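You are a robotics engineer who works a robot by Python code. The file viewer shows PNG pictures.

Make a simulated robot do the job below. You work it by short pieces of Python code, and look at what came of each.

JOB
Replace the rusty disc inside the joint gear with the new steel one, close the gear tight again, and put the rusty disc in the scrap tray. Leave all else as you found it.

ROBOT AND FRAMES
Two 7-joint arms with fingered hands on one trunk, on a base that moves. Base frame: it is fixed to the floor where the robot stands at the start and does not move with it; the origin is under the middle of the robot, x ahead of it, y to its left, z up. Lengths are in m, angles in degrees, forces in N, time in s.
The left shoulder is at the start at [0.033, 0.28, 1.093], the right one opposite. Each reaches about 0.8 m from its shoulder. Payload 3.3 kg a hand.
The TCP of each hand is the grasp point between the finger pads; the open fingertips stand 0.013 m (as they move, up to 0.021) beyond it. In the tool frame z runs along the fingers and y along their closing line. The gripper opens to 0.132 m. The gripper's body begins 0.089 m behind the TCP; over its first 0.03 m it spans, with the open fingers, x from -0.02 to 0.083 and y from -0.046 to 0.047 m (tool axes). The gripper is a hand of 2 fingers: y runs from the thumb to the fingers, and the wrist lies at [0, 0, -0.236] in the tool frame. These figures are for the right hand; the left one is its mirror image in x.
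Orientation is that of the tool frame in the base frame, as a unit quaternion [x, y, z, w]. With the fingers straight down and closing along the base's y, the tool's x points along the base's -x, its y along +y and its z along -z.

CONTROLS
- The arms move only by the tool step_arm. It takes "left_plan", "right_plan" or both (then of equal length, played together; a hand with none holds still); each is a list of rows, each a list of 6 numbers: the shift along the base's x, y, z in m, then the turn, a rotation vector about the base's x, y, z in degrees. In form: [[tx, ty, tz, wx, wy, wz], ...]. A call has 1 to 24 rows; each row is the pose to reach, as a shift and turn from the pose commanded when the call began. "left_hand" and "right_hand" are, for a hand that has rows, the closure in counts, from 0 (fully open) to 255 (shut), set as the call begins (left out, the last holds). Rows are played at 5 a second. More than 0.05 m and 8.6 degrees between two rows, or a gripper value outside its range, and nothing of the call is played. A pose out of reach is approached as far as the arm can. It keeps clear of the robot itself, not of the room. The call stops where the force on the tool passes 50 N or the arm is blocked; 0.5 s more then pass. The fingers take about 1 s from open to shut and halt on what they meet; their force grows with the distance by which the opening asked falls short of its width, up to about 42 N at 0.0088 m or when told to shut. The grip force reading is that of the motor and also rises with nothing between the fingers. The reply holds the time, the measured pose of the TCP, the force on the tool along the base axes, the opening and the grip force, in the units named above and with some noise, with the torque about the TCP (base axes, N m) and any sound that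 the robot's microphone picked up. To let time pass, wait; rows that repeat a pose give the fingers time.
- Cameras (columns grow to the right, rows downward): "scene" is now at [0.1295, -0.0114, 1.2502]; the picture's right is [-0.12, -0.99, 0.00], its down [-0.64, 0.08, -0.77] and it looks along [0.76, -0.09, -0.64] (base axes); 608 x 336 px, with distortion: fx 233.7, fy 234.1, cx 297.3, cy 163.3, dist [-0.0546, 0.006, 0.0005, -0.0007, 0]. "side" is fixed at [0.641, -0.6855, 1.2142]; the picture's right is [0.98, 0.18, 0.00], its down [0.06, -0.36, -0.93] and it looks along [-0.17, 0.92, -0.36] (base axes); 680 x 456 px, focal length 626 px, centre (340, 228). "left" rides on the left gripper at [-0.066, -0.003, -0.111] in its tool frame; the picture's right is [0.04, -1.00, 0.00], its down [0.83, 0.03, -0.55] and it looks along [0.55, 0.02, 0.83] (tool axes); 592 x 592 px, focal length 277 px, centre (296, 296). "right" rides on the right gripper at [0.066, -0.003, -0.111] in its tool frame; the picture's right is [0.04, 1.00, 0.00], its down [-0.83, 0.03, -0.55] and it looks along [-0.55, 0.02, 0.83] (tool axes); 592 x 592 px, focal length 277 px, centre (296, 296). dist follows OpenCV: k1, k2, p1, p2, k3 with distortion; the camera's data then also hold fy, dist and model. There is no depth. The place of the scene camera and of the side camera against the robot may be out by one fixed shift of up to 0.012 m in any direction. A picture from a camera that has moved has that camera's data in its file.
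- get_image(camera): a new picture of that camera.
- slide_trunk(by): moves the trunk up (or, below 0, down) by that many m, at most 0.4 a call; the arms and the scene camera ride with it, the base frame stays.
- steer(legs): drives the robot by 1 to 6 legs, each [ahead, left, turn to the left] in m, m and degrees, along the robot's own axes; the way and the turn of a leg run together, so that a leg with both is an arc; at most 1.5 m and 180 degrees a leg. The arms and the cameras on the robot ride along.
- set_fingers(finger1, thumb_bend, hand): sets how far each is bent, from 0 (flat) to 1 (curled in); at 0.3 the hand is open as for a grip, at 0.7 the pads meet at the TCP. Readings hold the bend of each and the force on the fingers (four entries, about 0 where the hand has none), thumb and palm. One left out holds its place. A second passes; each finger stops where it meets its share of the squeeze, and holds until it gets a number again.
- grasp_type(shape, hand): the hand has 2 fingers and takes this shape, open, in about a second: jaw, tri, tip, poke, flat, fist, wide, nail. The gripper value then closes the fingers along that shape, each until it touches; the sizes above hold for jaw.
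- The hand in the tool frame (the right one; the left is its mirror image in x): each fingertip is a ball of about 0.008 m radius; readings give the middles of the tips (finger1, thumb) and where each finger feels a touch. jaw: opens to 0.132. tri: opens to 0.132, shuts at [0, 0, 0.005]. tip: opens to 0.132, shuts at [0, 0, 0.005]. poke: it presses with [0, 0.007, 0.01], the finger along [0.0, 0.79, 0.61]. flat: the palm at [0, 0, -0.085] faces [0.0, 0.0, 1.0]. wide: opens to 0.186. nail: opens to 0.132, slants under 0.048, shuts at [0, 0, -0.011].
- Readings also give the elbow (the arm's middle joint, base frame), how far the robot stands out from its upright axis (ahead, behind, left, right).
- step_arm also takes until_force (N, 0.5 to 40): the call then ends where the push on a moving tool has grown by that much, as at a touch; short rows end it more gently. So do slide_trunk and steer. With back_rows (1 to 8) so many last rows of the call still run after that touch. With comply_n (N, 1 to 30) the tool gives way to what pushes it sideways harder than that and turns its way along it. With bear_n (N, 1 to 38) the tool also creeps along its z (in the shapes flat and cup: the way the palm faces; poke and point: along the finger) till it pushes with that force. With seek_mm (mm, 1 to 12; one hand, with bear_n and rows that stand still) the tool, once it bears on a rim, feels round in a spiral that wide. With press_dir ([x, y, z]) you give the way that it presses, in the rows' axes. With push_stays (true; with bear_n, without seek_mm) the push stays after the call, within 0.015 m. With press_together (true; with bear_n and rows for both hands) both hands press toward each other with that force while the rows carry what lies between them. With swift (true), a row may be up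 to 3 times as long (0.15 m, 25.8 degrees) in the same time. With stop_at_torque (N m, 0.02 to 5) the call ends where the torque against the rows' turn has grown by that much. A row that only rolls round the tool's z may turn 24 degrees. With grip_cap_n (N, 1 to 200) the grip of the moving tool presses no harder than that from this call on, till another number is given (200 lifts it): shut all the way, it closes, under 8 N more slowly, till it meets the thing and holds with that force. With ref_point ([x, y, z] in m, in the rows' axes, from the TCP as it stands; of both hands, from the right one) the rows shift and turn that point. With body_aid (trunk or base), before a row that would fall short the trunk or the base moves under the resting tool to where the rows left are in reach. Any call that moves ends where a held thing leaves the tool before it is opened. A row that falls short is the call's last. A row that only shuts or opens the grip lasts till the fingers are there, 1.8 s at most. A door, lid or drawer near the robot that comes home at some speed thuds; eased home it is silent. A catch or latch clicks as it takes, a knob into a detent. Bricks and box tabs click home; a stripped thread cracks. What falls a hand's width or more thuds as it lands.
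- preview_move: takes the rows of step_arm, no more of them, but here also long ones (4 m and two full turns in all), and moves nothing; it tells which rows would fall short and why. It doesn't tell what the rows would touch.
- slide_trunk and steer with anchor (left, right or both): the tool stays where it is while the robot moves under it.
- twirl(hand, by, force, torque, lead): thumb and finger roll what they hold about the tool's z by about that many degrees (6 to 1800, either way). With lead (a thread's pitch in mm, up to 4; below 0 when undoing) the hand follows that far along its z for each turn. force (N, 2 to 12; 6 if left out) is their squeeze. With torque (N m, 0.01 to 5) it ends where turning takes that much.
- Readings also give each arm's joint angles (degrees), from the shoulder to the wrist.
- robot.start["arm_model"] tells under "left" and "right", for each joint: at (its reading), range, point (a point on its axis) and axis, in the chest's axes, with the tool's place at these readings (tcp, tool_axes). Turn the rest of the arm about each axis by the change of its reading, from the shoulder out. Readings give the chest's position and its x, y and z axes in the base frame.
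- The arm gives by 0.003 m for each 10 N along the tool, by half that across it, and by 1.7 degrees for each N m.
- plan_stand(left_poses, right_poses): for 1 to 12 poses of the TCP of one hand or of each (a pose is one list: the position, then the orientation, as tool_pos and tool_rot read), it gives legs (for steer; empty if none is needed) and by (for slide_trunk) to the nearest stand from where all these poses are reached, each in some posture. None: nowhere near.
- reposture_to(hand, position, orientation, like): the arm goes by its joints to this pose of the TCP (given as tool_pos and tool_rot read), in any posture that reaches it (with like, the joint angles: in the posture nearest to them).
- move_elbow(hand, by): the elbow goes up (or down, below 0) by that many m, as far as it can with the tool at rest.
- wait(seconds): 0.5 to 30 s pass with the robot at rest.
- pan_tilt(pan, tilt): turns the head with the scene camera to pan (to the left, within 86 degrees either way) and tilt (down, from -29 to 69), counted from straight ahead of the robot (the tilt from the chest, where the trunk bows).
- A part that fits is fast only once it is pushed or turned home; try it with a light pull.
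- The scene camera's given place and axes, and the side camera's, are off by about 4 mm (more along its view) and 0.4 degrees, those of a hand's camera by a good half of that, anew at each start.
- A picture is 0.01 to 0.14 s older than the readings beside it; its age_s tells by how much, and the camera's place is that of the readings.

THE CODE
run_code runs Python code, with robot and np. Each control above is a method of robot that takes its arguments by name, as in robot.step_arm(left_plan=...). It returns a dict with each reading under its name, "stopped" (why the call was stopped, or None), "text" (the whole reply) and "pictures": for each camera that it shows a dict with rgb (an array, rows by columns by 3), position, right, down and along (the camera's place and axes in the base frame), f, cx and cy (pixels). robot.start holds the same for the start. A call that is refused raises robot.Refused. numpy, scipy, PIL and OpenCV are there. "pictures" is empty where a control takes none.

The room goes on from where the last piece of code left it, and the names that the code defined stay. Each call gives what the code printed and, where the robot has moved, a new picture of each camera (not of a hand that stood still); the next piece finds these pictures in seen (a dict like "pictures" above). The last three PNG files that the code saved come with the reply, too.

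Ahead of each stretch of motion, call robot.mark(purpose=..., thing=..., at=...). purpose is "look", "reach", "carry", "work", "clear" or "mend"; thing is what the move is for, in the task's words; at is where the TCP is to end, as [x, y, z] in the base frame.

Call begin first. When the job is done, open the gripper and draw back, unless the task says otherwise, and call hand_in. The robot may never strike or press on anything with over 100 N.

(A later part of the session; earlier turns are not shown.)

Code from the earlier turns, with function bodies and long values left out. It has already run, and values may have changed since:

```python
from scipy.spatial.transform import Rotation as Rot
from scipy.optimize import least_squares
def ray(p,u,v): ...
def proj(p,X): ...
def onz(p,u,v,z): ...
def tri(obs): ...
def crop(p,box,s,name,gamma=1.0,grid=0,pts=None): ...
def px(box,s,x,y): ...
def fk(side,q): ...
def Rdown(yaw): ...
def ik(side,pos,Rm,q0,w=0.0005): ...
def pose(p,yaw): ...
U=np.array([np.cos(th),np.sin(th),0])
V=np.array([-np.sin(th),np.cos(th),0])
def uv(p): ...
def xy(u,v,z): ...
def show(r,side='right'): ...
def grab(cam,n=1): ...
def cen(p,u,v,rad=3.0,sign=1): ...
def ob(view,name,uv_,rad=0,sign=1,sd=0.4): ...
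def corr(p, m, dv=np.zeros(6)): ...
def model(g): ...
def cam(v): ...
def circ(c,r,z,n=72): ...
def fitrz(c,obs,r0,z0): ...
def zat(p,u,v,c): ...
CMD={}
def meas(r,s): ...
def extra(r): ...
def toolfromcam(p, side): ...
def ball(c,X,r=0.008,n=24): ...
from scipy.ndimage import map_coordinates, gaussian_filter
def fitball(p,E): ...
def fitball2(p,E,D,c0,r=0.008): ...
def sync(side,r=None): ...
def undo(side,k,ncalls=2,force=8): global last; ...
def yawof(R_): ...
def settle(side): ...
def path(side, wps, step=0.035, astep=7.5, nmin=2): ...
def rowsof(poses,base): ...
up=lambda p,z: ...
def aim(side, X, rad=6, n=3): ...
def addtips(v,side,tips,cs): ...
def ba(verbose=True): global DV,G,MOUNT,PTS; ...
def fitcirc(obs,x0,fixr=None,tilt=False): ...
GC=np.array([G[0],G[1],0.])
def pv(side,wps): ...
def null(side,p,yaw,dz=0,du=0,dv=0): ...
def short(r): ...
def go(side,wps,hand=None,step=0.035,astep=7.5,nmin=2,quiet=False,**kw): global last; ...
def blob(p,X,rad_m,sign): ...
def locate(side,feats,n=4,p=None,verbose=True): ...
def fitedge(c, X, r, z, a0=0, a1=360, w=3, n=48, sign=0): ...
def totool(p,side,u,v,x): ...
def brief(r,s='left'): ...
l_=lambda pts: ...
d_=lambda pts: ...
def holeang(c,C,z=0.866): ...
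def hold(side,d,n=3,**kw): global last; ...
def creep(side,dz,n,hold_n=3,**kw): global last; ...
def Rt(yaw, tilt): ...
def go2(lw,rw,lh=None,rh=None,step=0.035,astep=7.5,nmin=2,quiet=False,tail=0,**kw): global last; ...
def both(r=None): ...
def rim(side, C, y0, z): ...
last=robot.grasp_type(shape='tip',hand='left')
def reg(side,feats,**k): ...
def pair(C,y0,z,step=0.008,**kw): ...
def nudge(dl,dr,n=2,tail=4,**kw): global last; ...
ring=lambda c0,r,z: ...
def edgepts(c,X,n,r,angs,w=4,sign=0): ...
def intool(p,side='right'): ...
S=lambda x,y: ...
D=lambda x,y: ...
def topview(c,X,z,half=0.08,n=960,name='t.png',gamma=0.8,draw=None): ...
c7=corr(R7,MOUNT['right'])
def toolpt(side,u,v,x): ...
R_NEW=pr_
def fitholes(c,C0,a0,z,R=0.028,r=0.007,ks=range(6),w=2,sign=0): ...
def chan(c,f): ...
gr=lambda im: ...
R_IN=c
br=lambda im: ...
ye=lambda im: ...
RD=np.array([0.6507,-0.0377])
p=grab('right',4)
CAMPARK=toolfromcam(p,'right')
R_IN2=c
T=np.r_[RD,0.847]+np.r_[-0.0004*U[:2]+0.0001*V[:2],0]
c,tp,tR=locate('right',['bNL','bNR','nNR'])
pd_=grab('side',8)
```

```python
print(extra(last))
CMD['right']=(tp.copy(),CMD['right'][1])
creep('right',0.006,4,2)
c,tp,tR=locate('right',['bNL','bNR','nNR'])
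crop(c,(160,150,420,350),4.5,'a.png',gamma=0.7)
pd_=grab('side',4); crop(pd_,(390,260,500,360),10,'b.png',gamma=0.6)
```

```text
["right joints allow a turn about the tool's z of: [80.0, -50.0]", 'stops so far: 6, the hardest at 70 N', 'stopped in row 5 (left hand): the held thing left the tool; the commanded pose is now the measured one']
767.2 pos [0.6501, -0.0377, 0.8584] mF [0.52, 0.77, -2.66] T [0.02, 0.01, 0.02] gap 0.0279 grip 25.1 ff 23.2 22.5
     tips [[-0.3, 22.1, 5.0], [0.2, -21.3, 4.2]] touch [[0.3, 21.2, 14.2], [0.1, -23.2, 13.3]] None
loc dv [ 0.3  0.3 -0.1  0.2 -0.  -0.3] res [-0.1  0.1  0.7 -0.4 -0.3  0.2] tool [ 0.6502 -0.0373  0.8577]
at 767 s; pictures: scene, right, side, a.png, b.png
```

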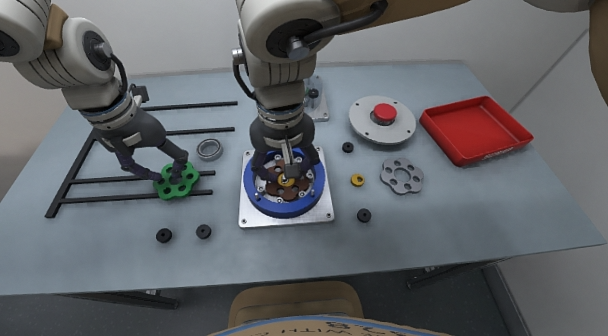

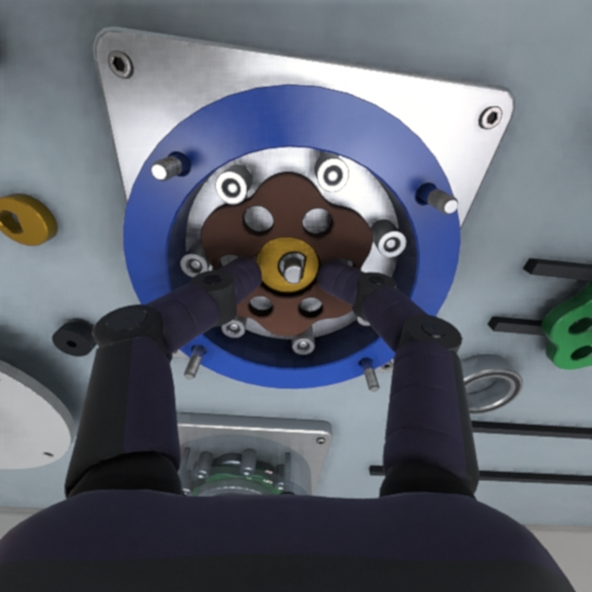

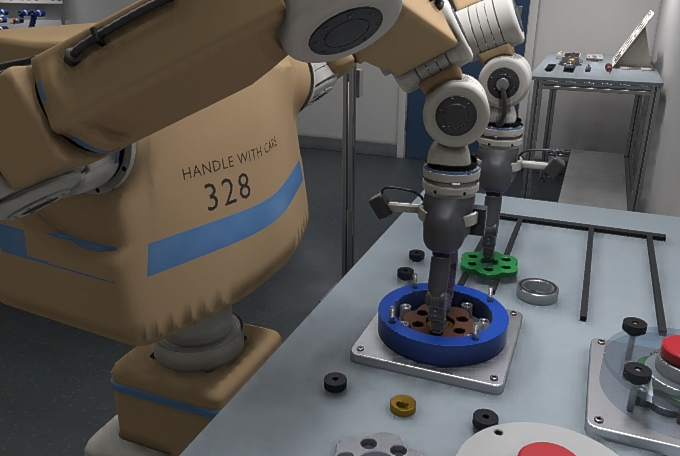

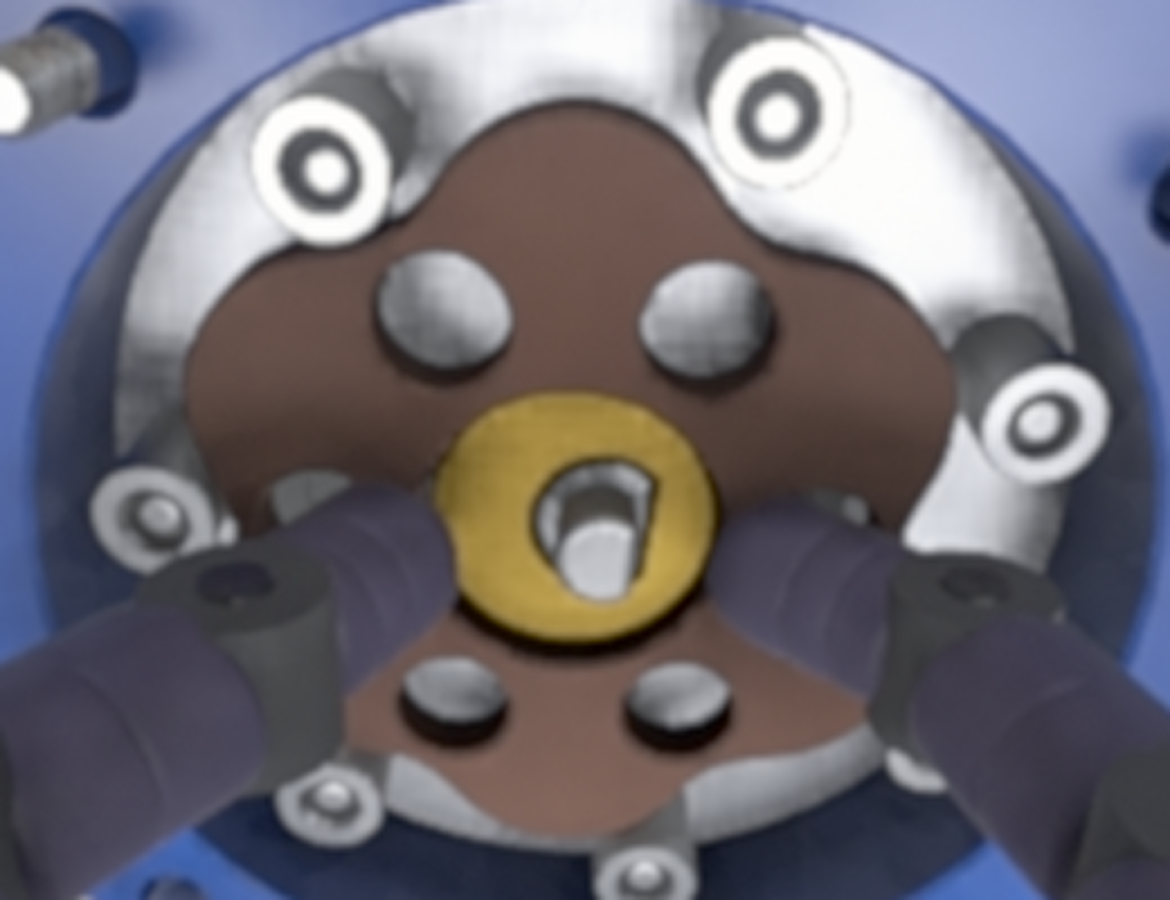

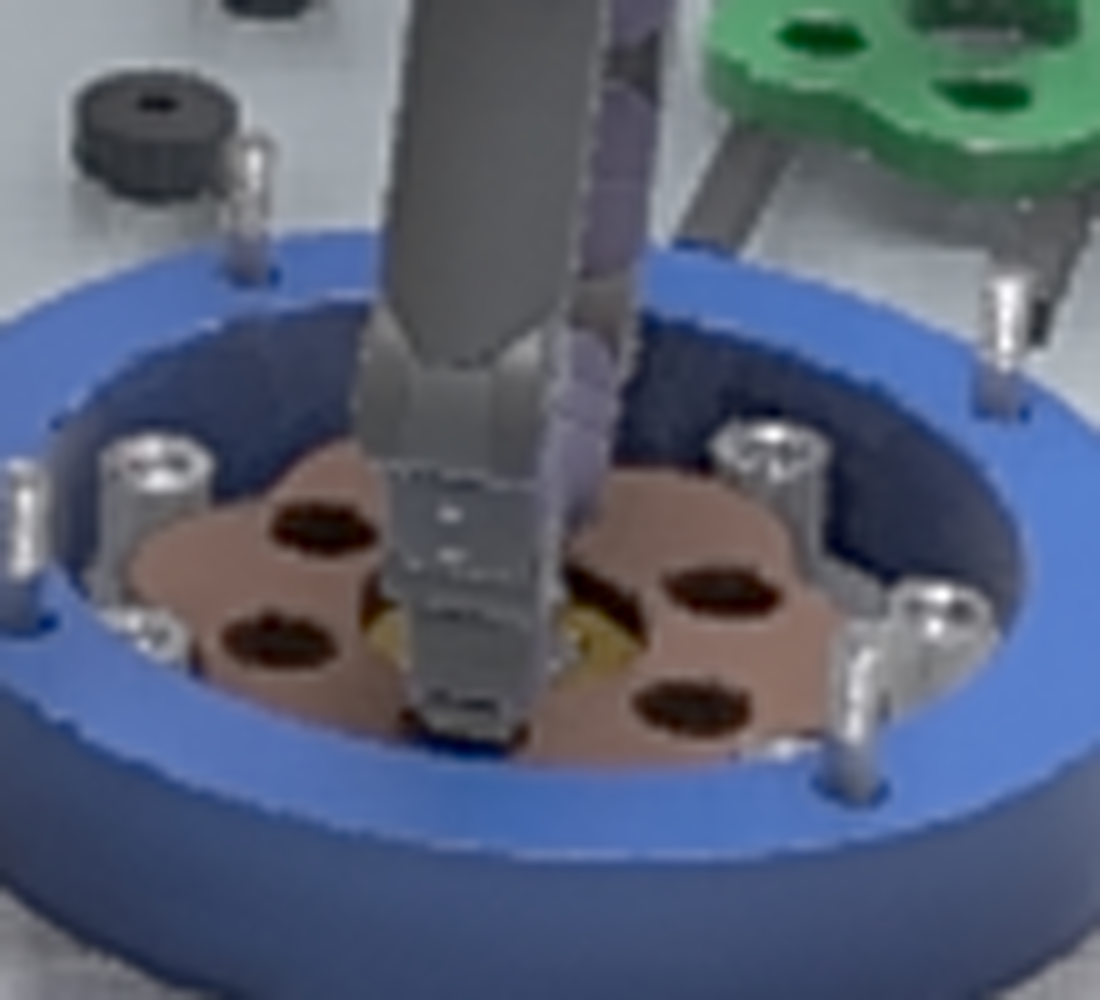

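```python
RREF0=(c,tp.copy(),tR)
creep('right',0.014,6,0)
c,tp,tR=locate('right',['bNL','bNR','nNR'],n=3); RREF1=(c,tp.copy(),tR)
CMD['right']=(tp.copy(),CMD['right'][1])
print(pv('right',[(np.r_[RD,0.91],-8),(np.array([0.635,-0.30,0.91]),-15),(np.array([0.665,-0.485,0.89]),-20),(np.array([0.665,-0.485,0.845]),-20)]))
ps=grab('scene',4); cs=corr(ps,MOUNT['scene'])
topview(cs,np.array([0.665,-0.49]),0.85,half=0.14,name='a.png',gamma=0.7);
```

```text
768.8 pos [0.651, -0.0376, 0.874] mF None T [-0.01, -0.01, 0.01] gap 0.0279 grip 25.3 ff 23.2 23.1
     tips [[-0.3, 22.1, 5.0], [0.2, -21.3, 4.2]] touch [[0.7, 21.1, 14.3], [0.0, -23.9, 12.7]] None
loc dv [ 0.7 -0.5 -0.7  0.  -0.1 -0.2] res [-0.2  0.   0.5 -0.2 -0.2  0.1] tool [ 0.6496 -0.0366  0.8722]
every row is in reach
at 769 s; pictures: scene, right, side, a.png
```

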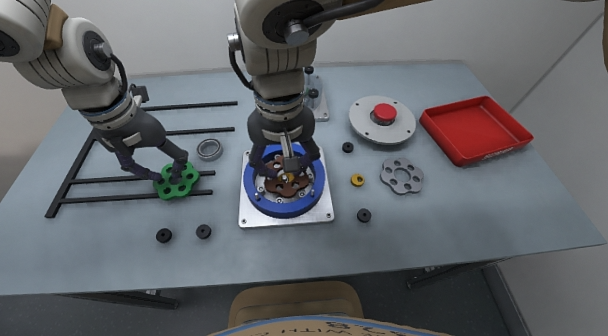

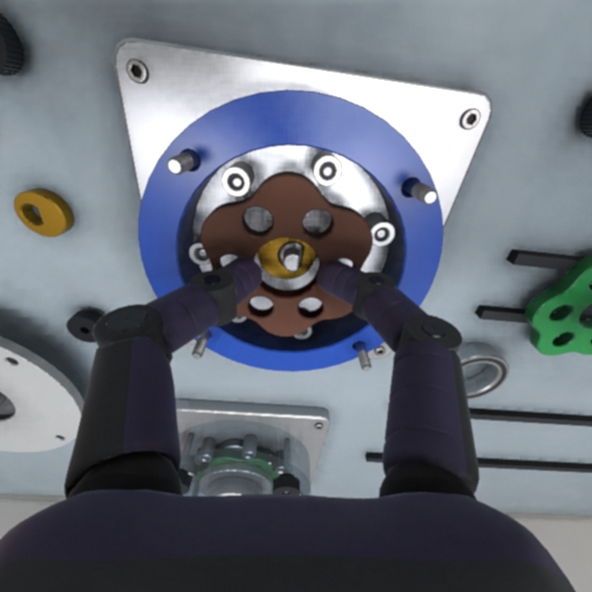

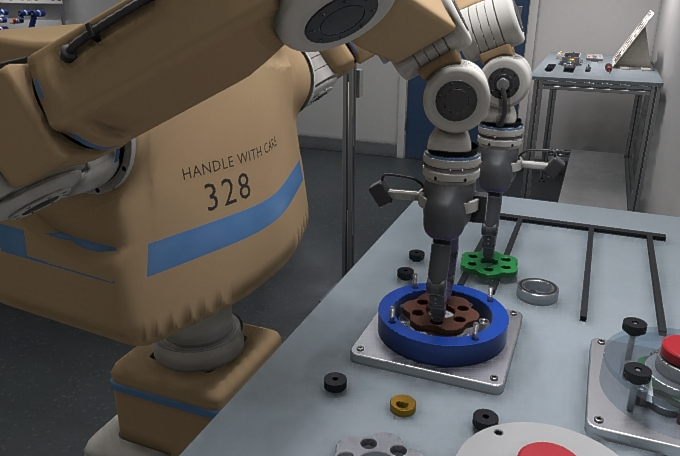

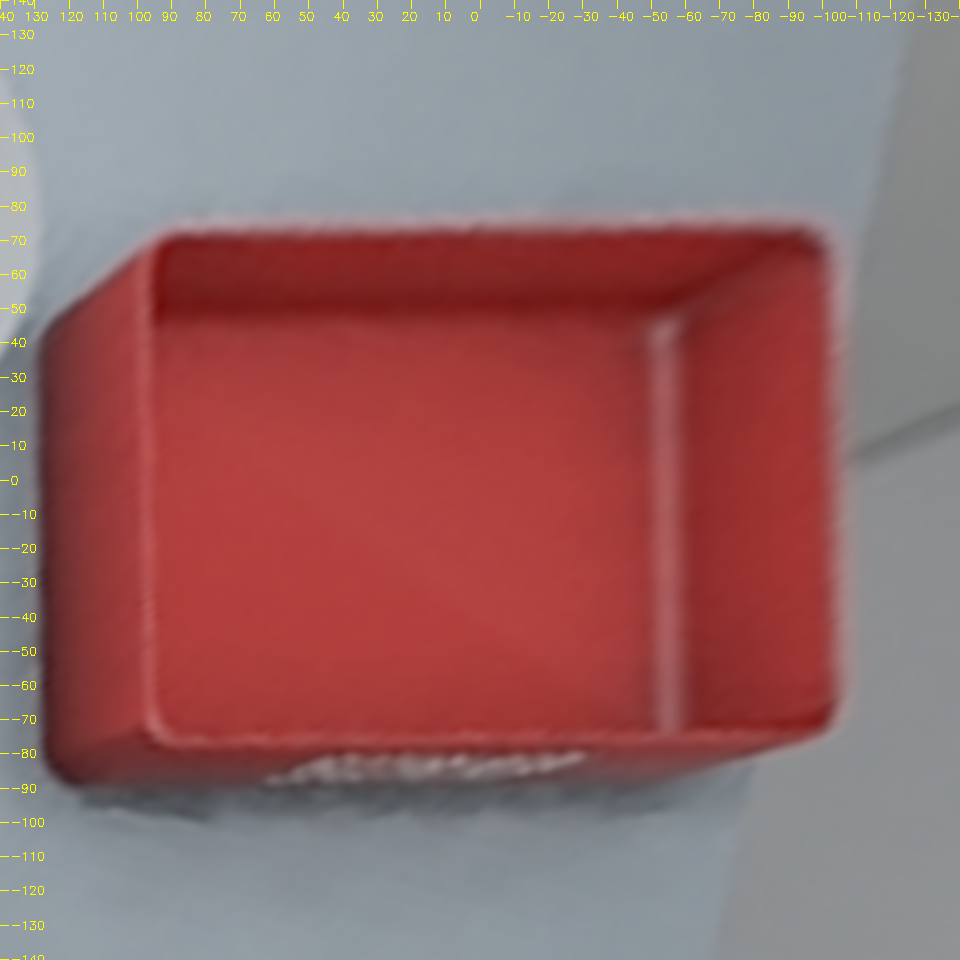

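```python
PT=np.array([0.662,-0.480,0.845])
robot.mark(purpose='carry',thing='rusty disc, into the scrap tray',at=PT.tolist())
go('right',[(np.r_[CMD['right'][0][:2],0.903],None,0.012),(np.array([0.646,-0.06,0.914]),-8,0.014),(np.array([0.63,-0.27,0.914]),-14,0.035),(np.array([0.657,-0.455,0.908]),-19.5,0.035),(np.r_[PT[:2],0.888],-20,0.018),(np.r_[PT[:2],0.857],-20,0.012)])
if not last['stopped']:
    go('right',[(np.r_[PT[:2],0.838],-20)],step=0.003,until_force=3)
```

```text
t 774.7 stopped None
right pos [ 0.6636 -0.4809  0.8577] rpy [  0.3   0.5 -20.1] F [0.6, 1.1, -2.6] T [-0.02, 0.01, -0.01] gap 0.0279 grip 25.4
   q [128.0, 39.5, -139.0, 77.5, -70.6, 30.7, 40.0] tips [[-0.0003, 0.0221, 0.005], [0.0002, -0.0213, 0.0042]] ff [23.0, 0.0, 0.0, 0.0, 20.7, 0.0]
   err mm [ 1.6 -0.9  0.7] ['stops so far: 6, the hardest at 70 N']
t 776.7 stopped stopped in row 7 (right hand): the force on the tool changed by as much as was asked; the commanded pose now lies on the row's line, as far along as the tool got
right pos [ 0.6637 -0.4809  0.8448] rpy [  0.3   0.5 -20.1] F [0.6, -0.2, -0.4] T [0.02, -0.07, -0.03] gap 0.0279 grip 25.2
   q [125.7, 40.2, -138.1, 77.7, -69.3, 29.0, 40.5] tips [[-0.0003, 0.0221, 0.005], [0.0002, -0.0213, 0.0042]] ff [23.7, 0.0, 0.1, 0.1, 21.6, 0.0]
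   err mm [ 1.7 -0.9  6.8] ['stops so far: 6, the hardest at 70 N', "stopped in row 7 (right hand): the force on the tool changed by as much as was asked; the commanded pose now lies on the row's line, as far along as the tool got"]
at 777 s; pictures: scene, right, side
```

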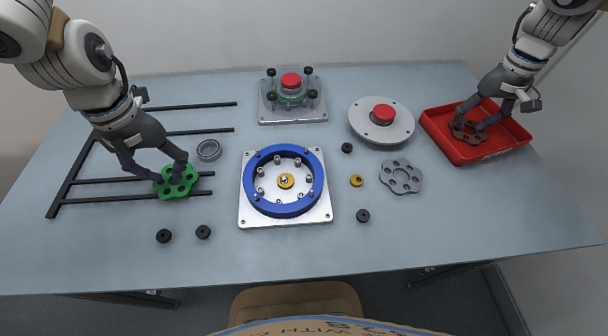

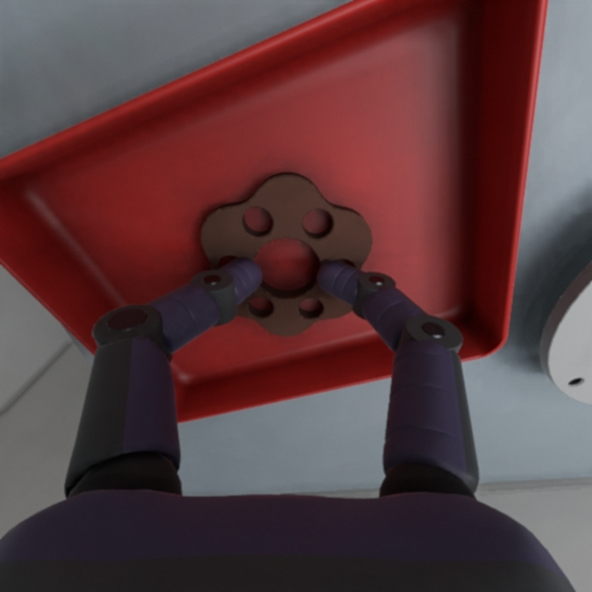

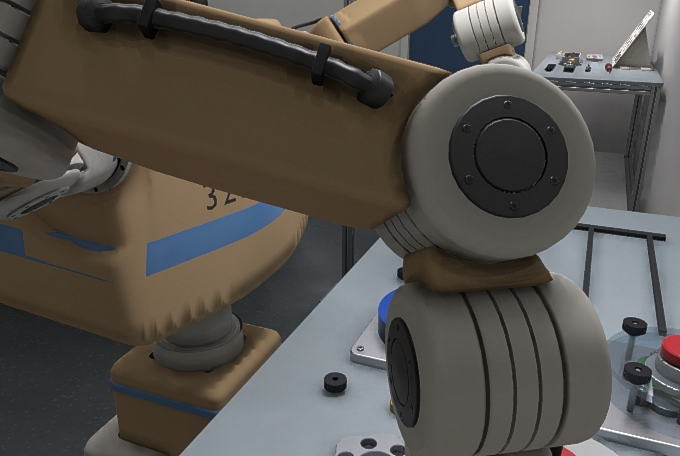

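```python
cn=corr(R_NEW,MOUNT['right'])
x1,H=fitholes(cn,np.array([0.6025,-0.2652]),-8.9,0.829,R=0.0275,sign=1,w=2)
x2,H=fitholes(c7,np.array([0.6025,-0.2652]),-8.9,0.829,R=0.0275,sign=1,w=2)
ND=(x1[:2]+x2[:2])/2; NYAW=(x1[2]+x2[2])/2+60-90
print(ND,NYAW)
robot.mark(purpose='clear',thing='rusty disc',at=[PT[0],PT[1],0.89])
hold('right',[0,0,0],1,right_hand=180)
robot.mark(purpose='reach',thing='new steel disc',at=[ND[0],ND[1],0.839])
go('right',[(np.r_[PT[:2]+[0,0.003],0.885],-20,0.02),(np.array([0.645,-0.42,0.905]),-26),(np.r_[ND+[0.006,-0.025],0.89],NYAW+2),(np.r_[ND,0.872],NYAW,0.018),(np.r_[ND,0.853],NYAW,0.012)],grip_cap_n=25)
p=grab('right',6); c=corr(p,MOUNT['right']); tp,tR=toolfromcam(p,'right'); print(tp,(tR*Rdown(0).inv()).as_euler('xyz',degrees=True))
x3,H=fitholes(c,ND,NYAW+30,0.829,R=0.0275,sign=1,w=2,ks=[0,2,3,5])
topview(c,ND,0.829,half=0.055,name='a.png'); print(last['right_fingertips'])
```

```text
centre [ 0.6026 -0.2642] relGC [ -48.86 -229.6 ] ang -9.31 R 27.54 r [7.25 7.28 7.26 7.32 7.29 7.39] res [ 0.07  0.01 -0.02 -0.01  0.04 -0.1   0.01 -0.03  0.02 -0.04 -0.    0.03]
centre [ 0.6023 -0.2651] relGC [ -49.17 -230.47] ang -9.24 R 27.53 r [7.2  7.16 7.24 7.23 7.23 7.23] res [ 0.03  0.05 -0.1   0.01  0.02 -0.02 -0.04  0.   -0.   -0.02  0.06  0.02]
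[ 0.6025 -0.2647] -39.276414455021566
777.8 pos [0.6622, -0.48, 0.8447] rpy [  0.3   0.4 -20. ] mF [0.62, -0.01, -0.32] T [0.02, -0.02, 0.0] gap 0.0391 grip 0.0 ff 0.3 0.5
     tips [[-0.2, 27.5, 4.6], [-0.3, -28.0, 4.9]] touch [None, [5.0, -33.1, 13.0]] None
t 781.8 stopped None
right pos [ 0.6013 -0.2641  0.8549] rpy [  0.2   0.2 -39.6] F [1.6, -1.1, -0.7] T [-0.01, 0.0, -0.03] gap 0.0391 grip 0.1
   q [127.6, 32.2, -117.5, 122.0, -67.8, 19.4, 114.2] tips [[-0.0002, 0.0275, 0.0046], [-0.0003, -0.028, 0.0049]] ff [0.0, 0.0, 0.0, 0.0, 0.0, 0.0]
   err mm [-1.2  0.6  1.9] ['stops so far: 6, the hardest at 70 N']
[ 0.5993 -0.2651  0.8529] [ -0.032    0.339  -39.4956]
centre [ 0.6001 -0.2644] relGC [ -51.4  -229.77] ang -9.34 R 27.23 r [7.32 7.31 6.97 7.19] res [-0.06  0.02 -0.09  0.15  0.03 -0.19  0.26 -0.05]
[[-0.0002, 0.0275, 0.0046], [-0.0003, -0.028, 0.0049]]
at 782 s; pictures: scene, right, side, a.png
```

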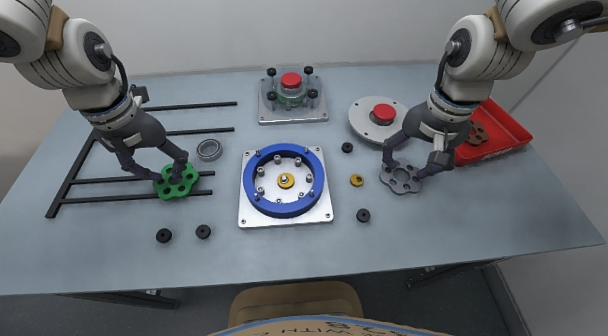

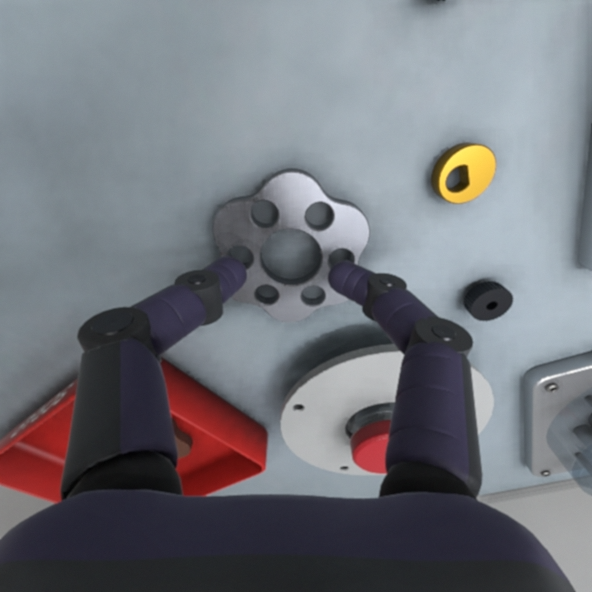

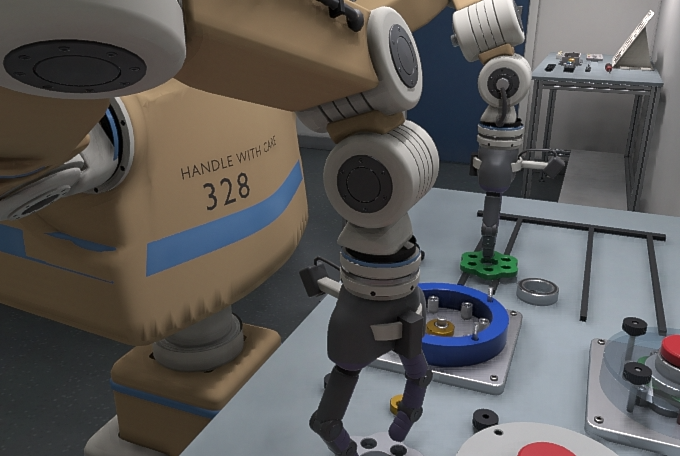

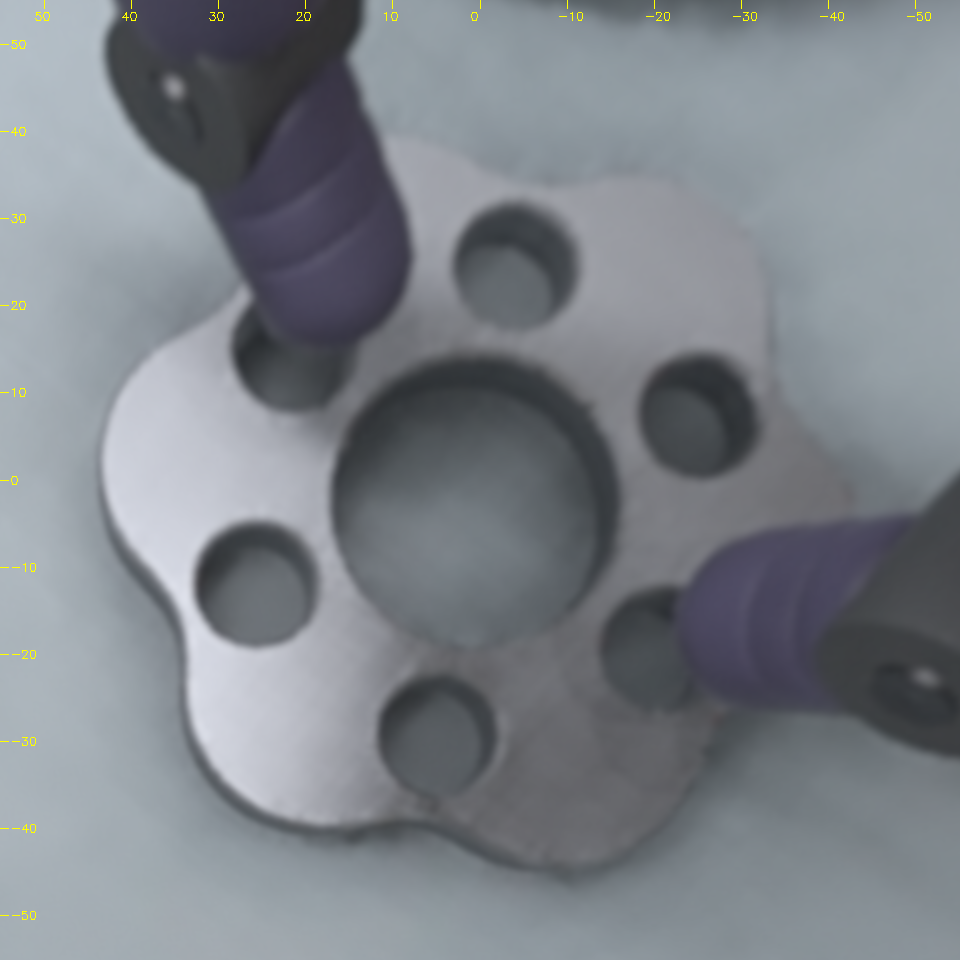

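```python
CMD['right']=(tp.copy(),CMD['right'][1])
X=tp[:2]+np.array([0.0013,0.0006])
go('right',[(np.r_[X,0.845],None,0.003),(np.r_[X,0.833],None)],step=0.002,until_force=3)
print(last.get('right_touch'))
p=grab('right',3); c=corr(p,MOUNT['right']); crop(c,(160,150,420,350),4.5,'a.png',gamma=0.7)
```

```text
t 784.2 stopped stopped in row 10 (right hand): the force on the tool changed by as much as was asked; the commanded pose now lies on the row's line, as far along as the tool got
right pos [ 0.6035 -0.2638  0.838 ] rpy [  0.2   0.2 -39.6] F [-1.0, -0.3, 0.8] T [0.07, 0.01, 0.01] gap 0.0387 grip 0.0
   q [125.8, 31.3, -119.6, 121.5, -65.7, 16.9, 114.1] tips [[-0.0005, 0.0263, 0.0046], [0.0, -0.0284, 0.0034]] ff [1.5, 0.0, 0.0, 0.1, 1.1, 0.1]
   err mm [2.9 0.7 5. ] ['stops so far: 6, the hardest at 70 N', "stopped in row 10 (right hand): the force on the tool changed by as much as was asked; the commanded pose now lies on the row's line, as far along as the tool got"]
[[-0.0046, 0.0327, 0.0099], [-0.0037, -0.0336, 0.0104]]
at 784 s; pictures: scene, right, side, a.png
```

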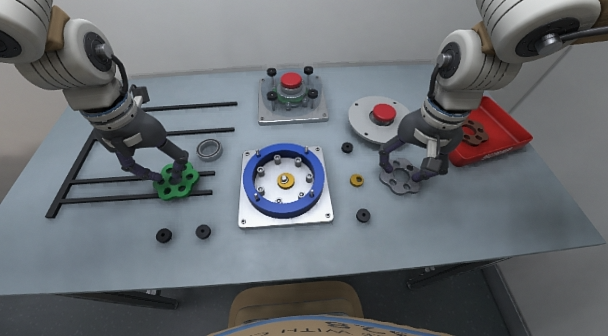

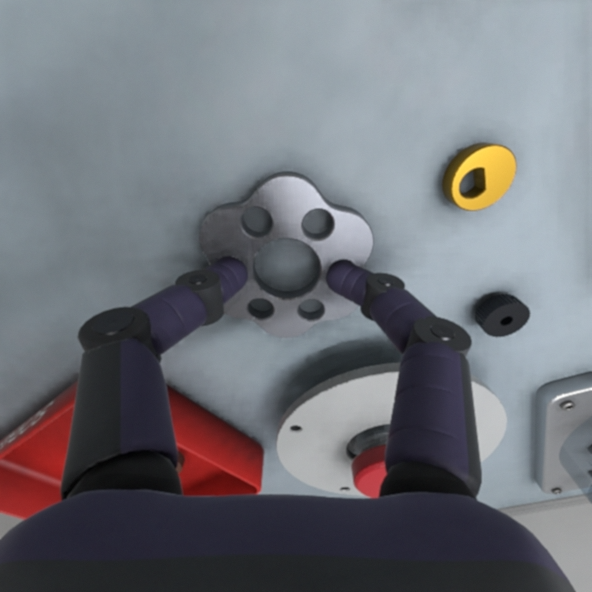

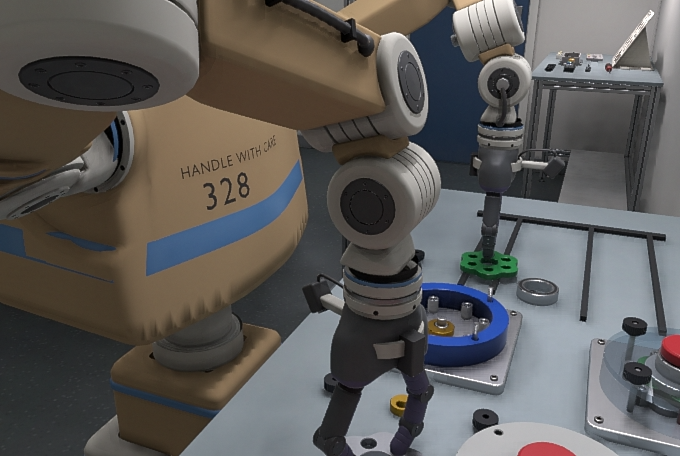

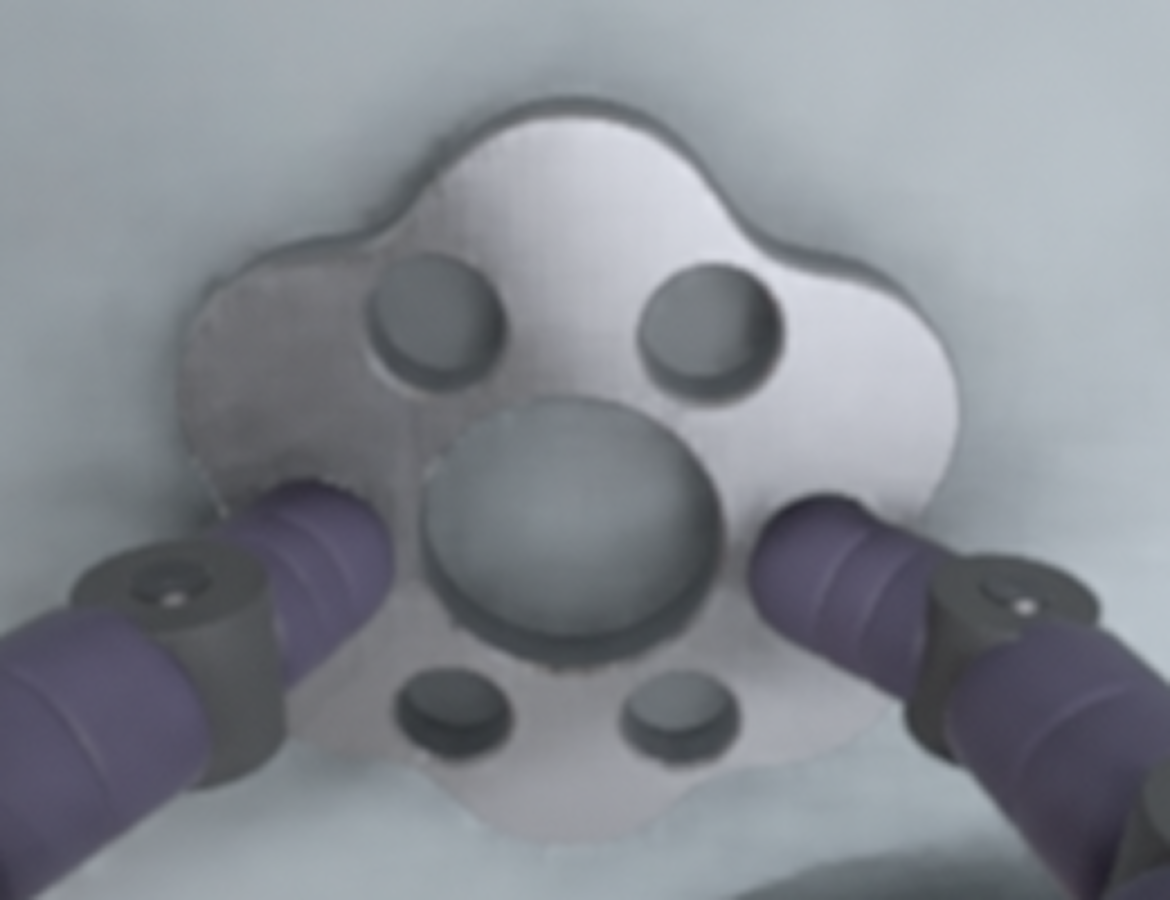

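```python
def discpose(c,x0,rb,R=0.0275,rh=0.00715,ks=(0,2,3,5),w=1.2,iters=3,bore=((-40,50),(115,225)),tilt=0.02,verbose=True,zs=1.0):
    # x: cx,cy,cz,hole angle(deg),rx,ry ; bore arcs are given relative to (hole angle - 30)
    im=np.asarray(c['rgb'],float); x=np.array(list(x0)+[0,0][:6-len(x0)],float)
    def frame(x): return Rot.from_rotvec([x[4],x[5],0]).as_matrix()
    for it in range(iters):
        M=frame(x); obs=[]
        circles=[(k,R,rh,np.arange(0,360,12)) for k in ks]+[(0,0,rb,np.concatenate([np.arange(a_,b_,5) for a_,b_ in bore])+x[3]-30)]
        for k,RR,r,angs in circles:
            a0=np.radians(x[3]+60*k); C=RR*np.array([np.cos(a0),np.sin(a0),0])
            for a_ in np.radians(angs):
                rs=r+np.linspace(-w,w,41)*1e-3*(1.5 if it==0 else 1); P=x[:3]+(C+np.outer(rs,[np.cos(a_),np.sin(a_),0]))@M.T
                q=proj(c,P); pr=np.stack([map_coordinates(im[...,j],[q[:,1],q[:,0]],order=1) for j in range(3)])
                d=np.linalg.norm(np.gradient(gaussian_filter(pr,(0,3)),axis=1),axis=0); i=d.argmax()
                if 3<i<37: obs.append((k,RR,r,*ray(c,*q[i])))
        K=np.array([o[0] for o in obs]);RR=np.array([o[1] for o in obs]);rr=np.array([o[2] for o in obs]);O=np.array([o[3] for o in obs]);Dd=np.array([o[4] for o in obs])
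        def f(y):
            M=frame(y); n=M[:,2]; P=O+Dd*(((y[:3]-O)@n)/(Dd@n))[:,None]; L=(P-y[:3])@M; a0=np.radians(y[3]+60*K)
            return np.r_[(np.hypot(L[:,0]-RR*np.cos(a0),L[:,1]-RR*np.sin(a0))-rr-np.where(RR>0,y[6],y[7]))*1000,y[4:6]/tilt*0.15,(y[2]-x0[2])/zs*0.15]
        s=least_squares(f,np.r_[x,0,0],x_scale=[1e-3,1e-3,1e-3,1,.01,.01,1e-3,1e-3],loss='cauchy',f_scale=0.15); x=s.x[:6]
    if verbose: print('disc',np.round(x[:3]*1000,2),'ang',round(x[3],2),'tilt',np.round(np.degrees(x[4:]),2),'dr',np.round(s.x[6:]*1000,2),'n',len(obs),'mad',round(np.median(np.abs(s.fun)),3))
    return x
for ref in (RREF0,RREF1):
    x=discpose(ref[0],[ref[1][0],ref[1][1],ref[1][2]-0.0115,22.35],0.0167); print('   rel tool',np.round((x[:3]-ref[1])*1000,2),(ref[2]*Rdown(0).inv()).as_euler('xyz',degrees=True))
discpose(R_IN2,[*RD,0.8415,22.35],0.0167,bore=((0,360),));discpose(R_IN,[*RD,0.8415,22.35],0.0167,bore=((180,300),),ks=(1,2,3,4,5))
hold('right',[0,0,0],7,right_hand=218,grip_cap_n=25,bear_n=4)
if not last['stopped']:
    robot.mark(purpose='carry',thing='new steel disc, into the gear',at=[RD[0],RD[1],0.853])
    creep('right',0.012,6,0)
p=grab('right',3); c=corr(p,MOUNT['right']); tp,tR=toolfromcam(p,'right'); crop(c,(160,150,420,350),4.5,'a.png',gamma=0.7)
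x=discpose(c,[tp[0],tp[1],tp[2]-0.0115,NYAW+30],0.0167); print('   rel tool',np.round((x[:3]-tp)*1000,2),(tR*Rdown(0).inv()).as_euler('xyz',degrees=True))
```

```text
disc [650.06 -38.26 845.84] ang 22.0 tilt [-0.27 -0.03] dr [-0.25  0.09] n 159 mad 0.109
   rel tool [ -0.13  -0.97 -11.91] [ 0.1191  0.3072 -7.7781]
disc [649.65 -37.61 860.19] ang 22.06 tilt [-0.19  0.37] dr [-0.24  0.21] n 160 mad 0.109
   rel tool [  0.02  -1.02 -12.02] [ 0.1002  0.37   -7.7651]
disc [650.32 -37.76 840.54] ang 22.32 tilt [0.03 1.  ] dr [-0.25 -0.74] n 192 mad 0.183
disc [650.39 -37.67 839.75] ang 22.15 tilt [-0.15  0.1 ] dr [-0.17 -0.74] n 173 mad 0.128
786.5 pos [0.6031, -0.2638, 0.8396] rpy [  0.3   0.2 -39.5] mF [-1.75, 0.79, 4.84] T [0.01, 0.03, -0.02] gap 0.0294 grip 15.6 ff 11.3 15.2
     tips [[0.3, 21.6, 5.3], [-0.1, -21.6, 3.9]] touch [[-2.9, 21.8, 13.3], [-1.4, -23.3, 13.5]] None
788.2 pos [0.6038, -0.2644, 0.851] mF None T [0.03, 0.0, -0.01] gap 0.0284 grip 24.8 ff 21.4 23.4
     tips [[0.3, 21.6, 5.3], [-0.1, -21.6, 3.9]] touch [[-0.5, 21.1, 14.2], [-1.6, -22.7, 12.9]] None
disc [ 602.15 -264.46  839.99] ang -9.29 tilt [ 0.42 -1.63] dr [0.03 0.22] n 160 mad 0.151
   rel tool [ -1.24  -0.74 -10.67] [  0.0266   0.2089 -39.4488]
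at 788 s; pictures: scene, right, side, a.png
```

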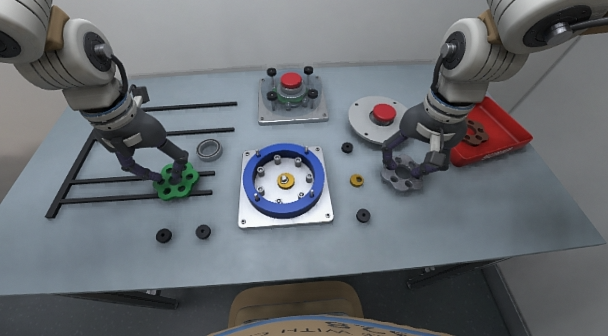

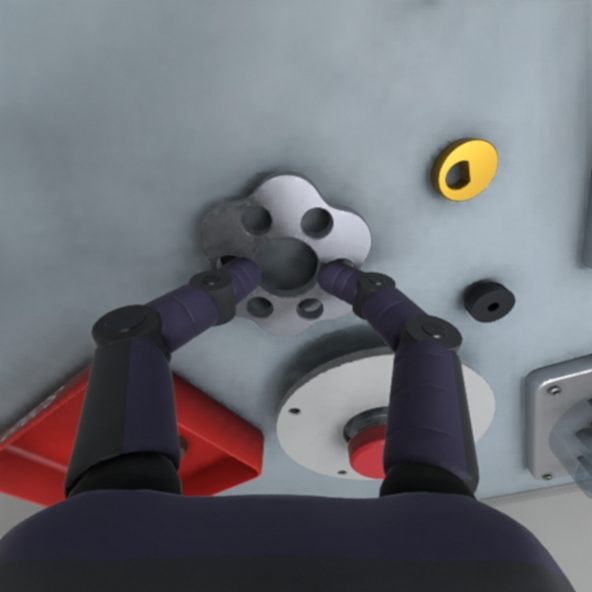

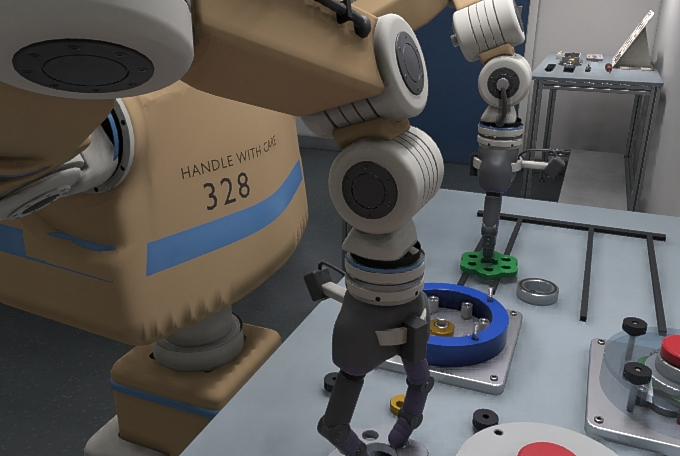

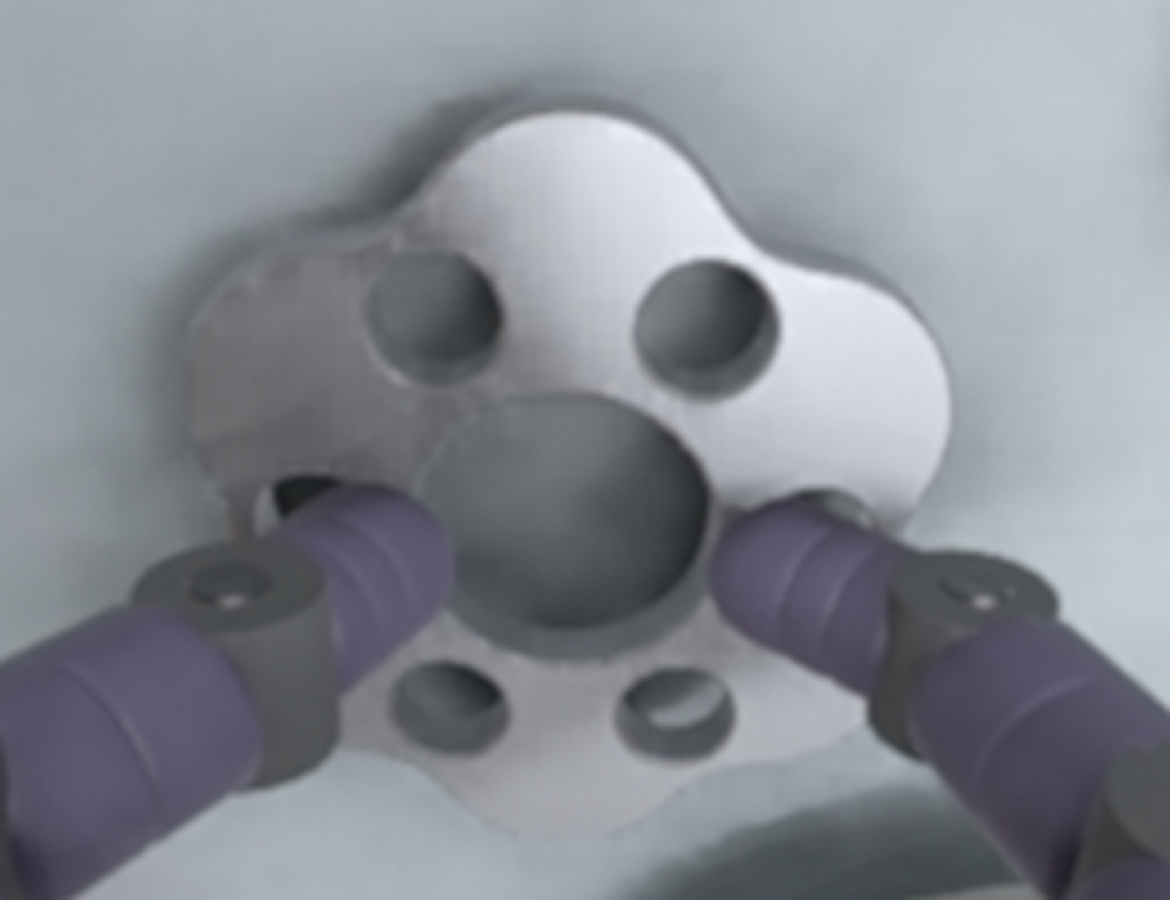

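```python
CMD['right']=(tp.copy(),tR)
RD=np.array([0.6505,-0.0377])
X=RD+[0.0004,0.0012]
go('right',[(np.r_[tp[:2]+[0.002,0.01],0.88],-37,0.015),(np.array([0.628,-0.15,0.914]),-20,0.03),(np.r_[X-0.015*V[:2],0.914],-9,0.03),(np.r_[X,0.90],-7.96,0.014),(np.r_[X,0.8765],-7.96,0.012)])
c,tp,tR=locate('right',['bNL','bNR','nNR'],n=4)
x=discpose(c,[tp[0],tp[1],tp[2]-0.0115,22.2],0.0167); print('   rel tool',np.round((x[:3]-tp)*1000,2),(tR*Rdown(0).inv()).as_euler('xyz',degrees=True))
crop(c,(160,130,420,350),4.5,'a.png',gamma=0.7)
pd_=grab('side',4); crop(pd_,(390,260,500,360),10,'b.png',gamma=0.6)
```

```text
t 792.1 stopped None
right pos [ 0.6517 -0.0362  0.878 ] rpy [ 0.3  0.  -8. ] F [0.0, 0.5, -2.7] T [0.0, 0.01, 0.02] gap 0.0283 grip 25.4
   q [127.7, -11.0, -110.6, 89.7, -61.9, 33.0, 98.9] tips [[0.0003, 0.0216, 0.0053], [-0.0001, -0.0216, 0.0039]] ff [22.9, 0.1, 0.1, 0.1, 23.0, 0.0]
   err mm [0.8 0.3 1.5] ['stops so far: 6, the hardest at 70 N']
loc dv [ 0.5 -0.  -0.5 -0.   0.  -0.2] res [-0.2 -0.   0.3 -0.4 -0.1  0.3] tool [ 0.6515 -0.0355  0.8768]
disc [651.27 -36.88 865.7 ] ang 22.13 tilt [-0.39 -2.11] dr [0.25 0.6 ] n 160 mad 0.072
   rel tool [ -0.2   -1.4  -11.11] [ 0.2213  0.0468 -7.7981]
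at 792 s; pictures: scene, right, side, a.png, b.png
```

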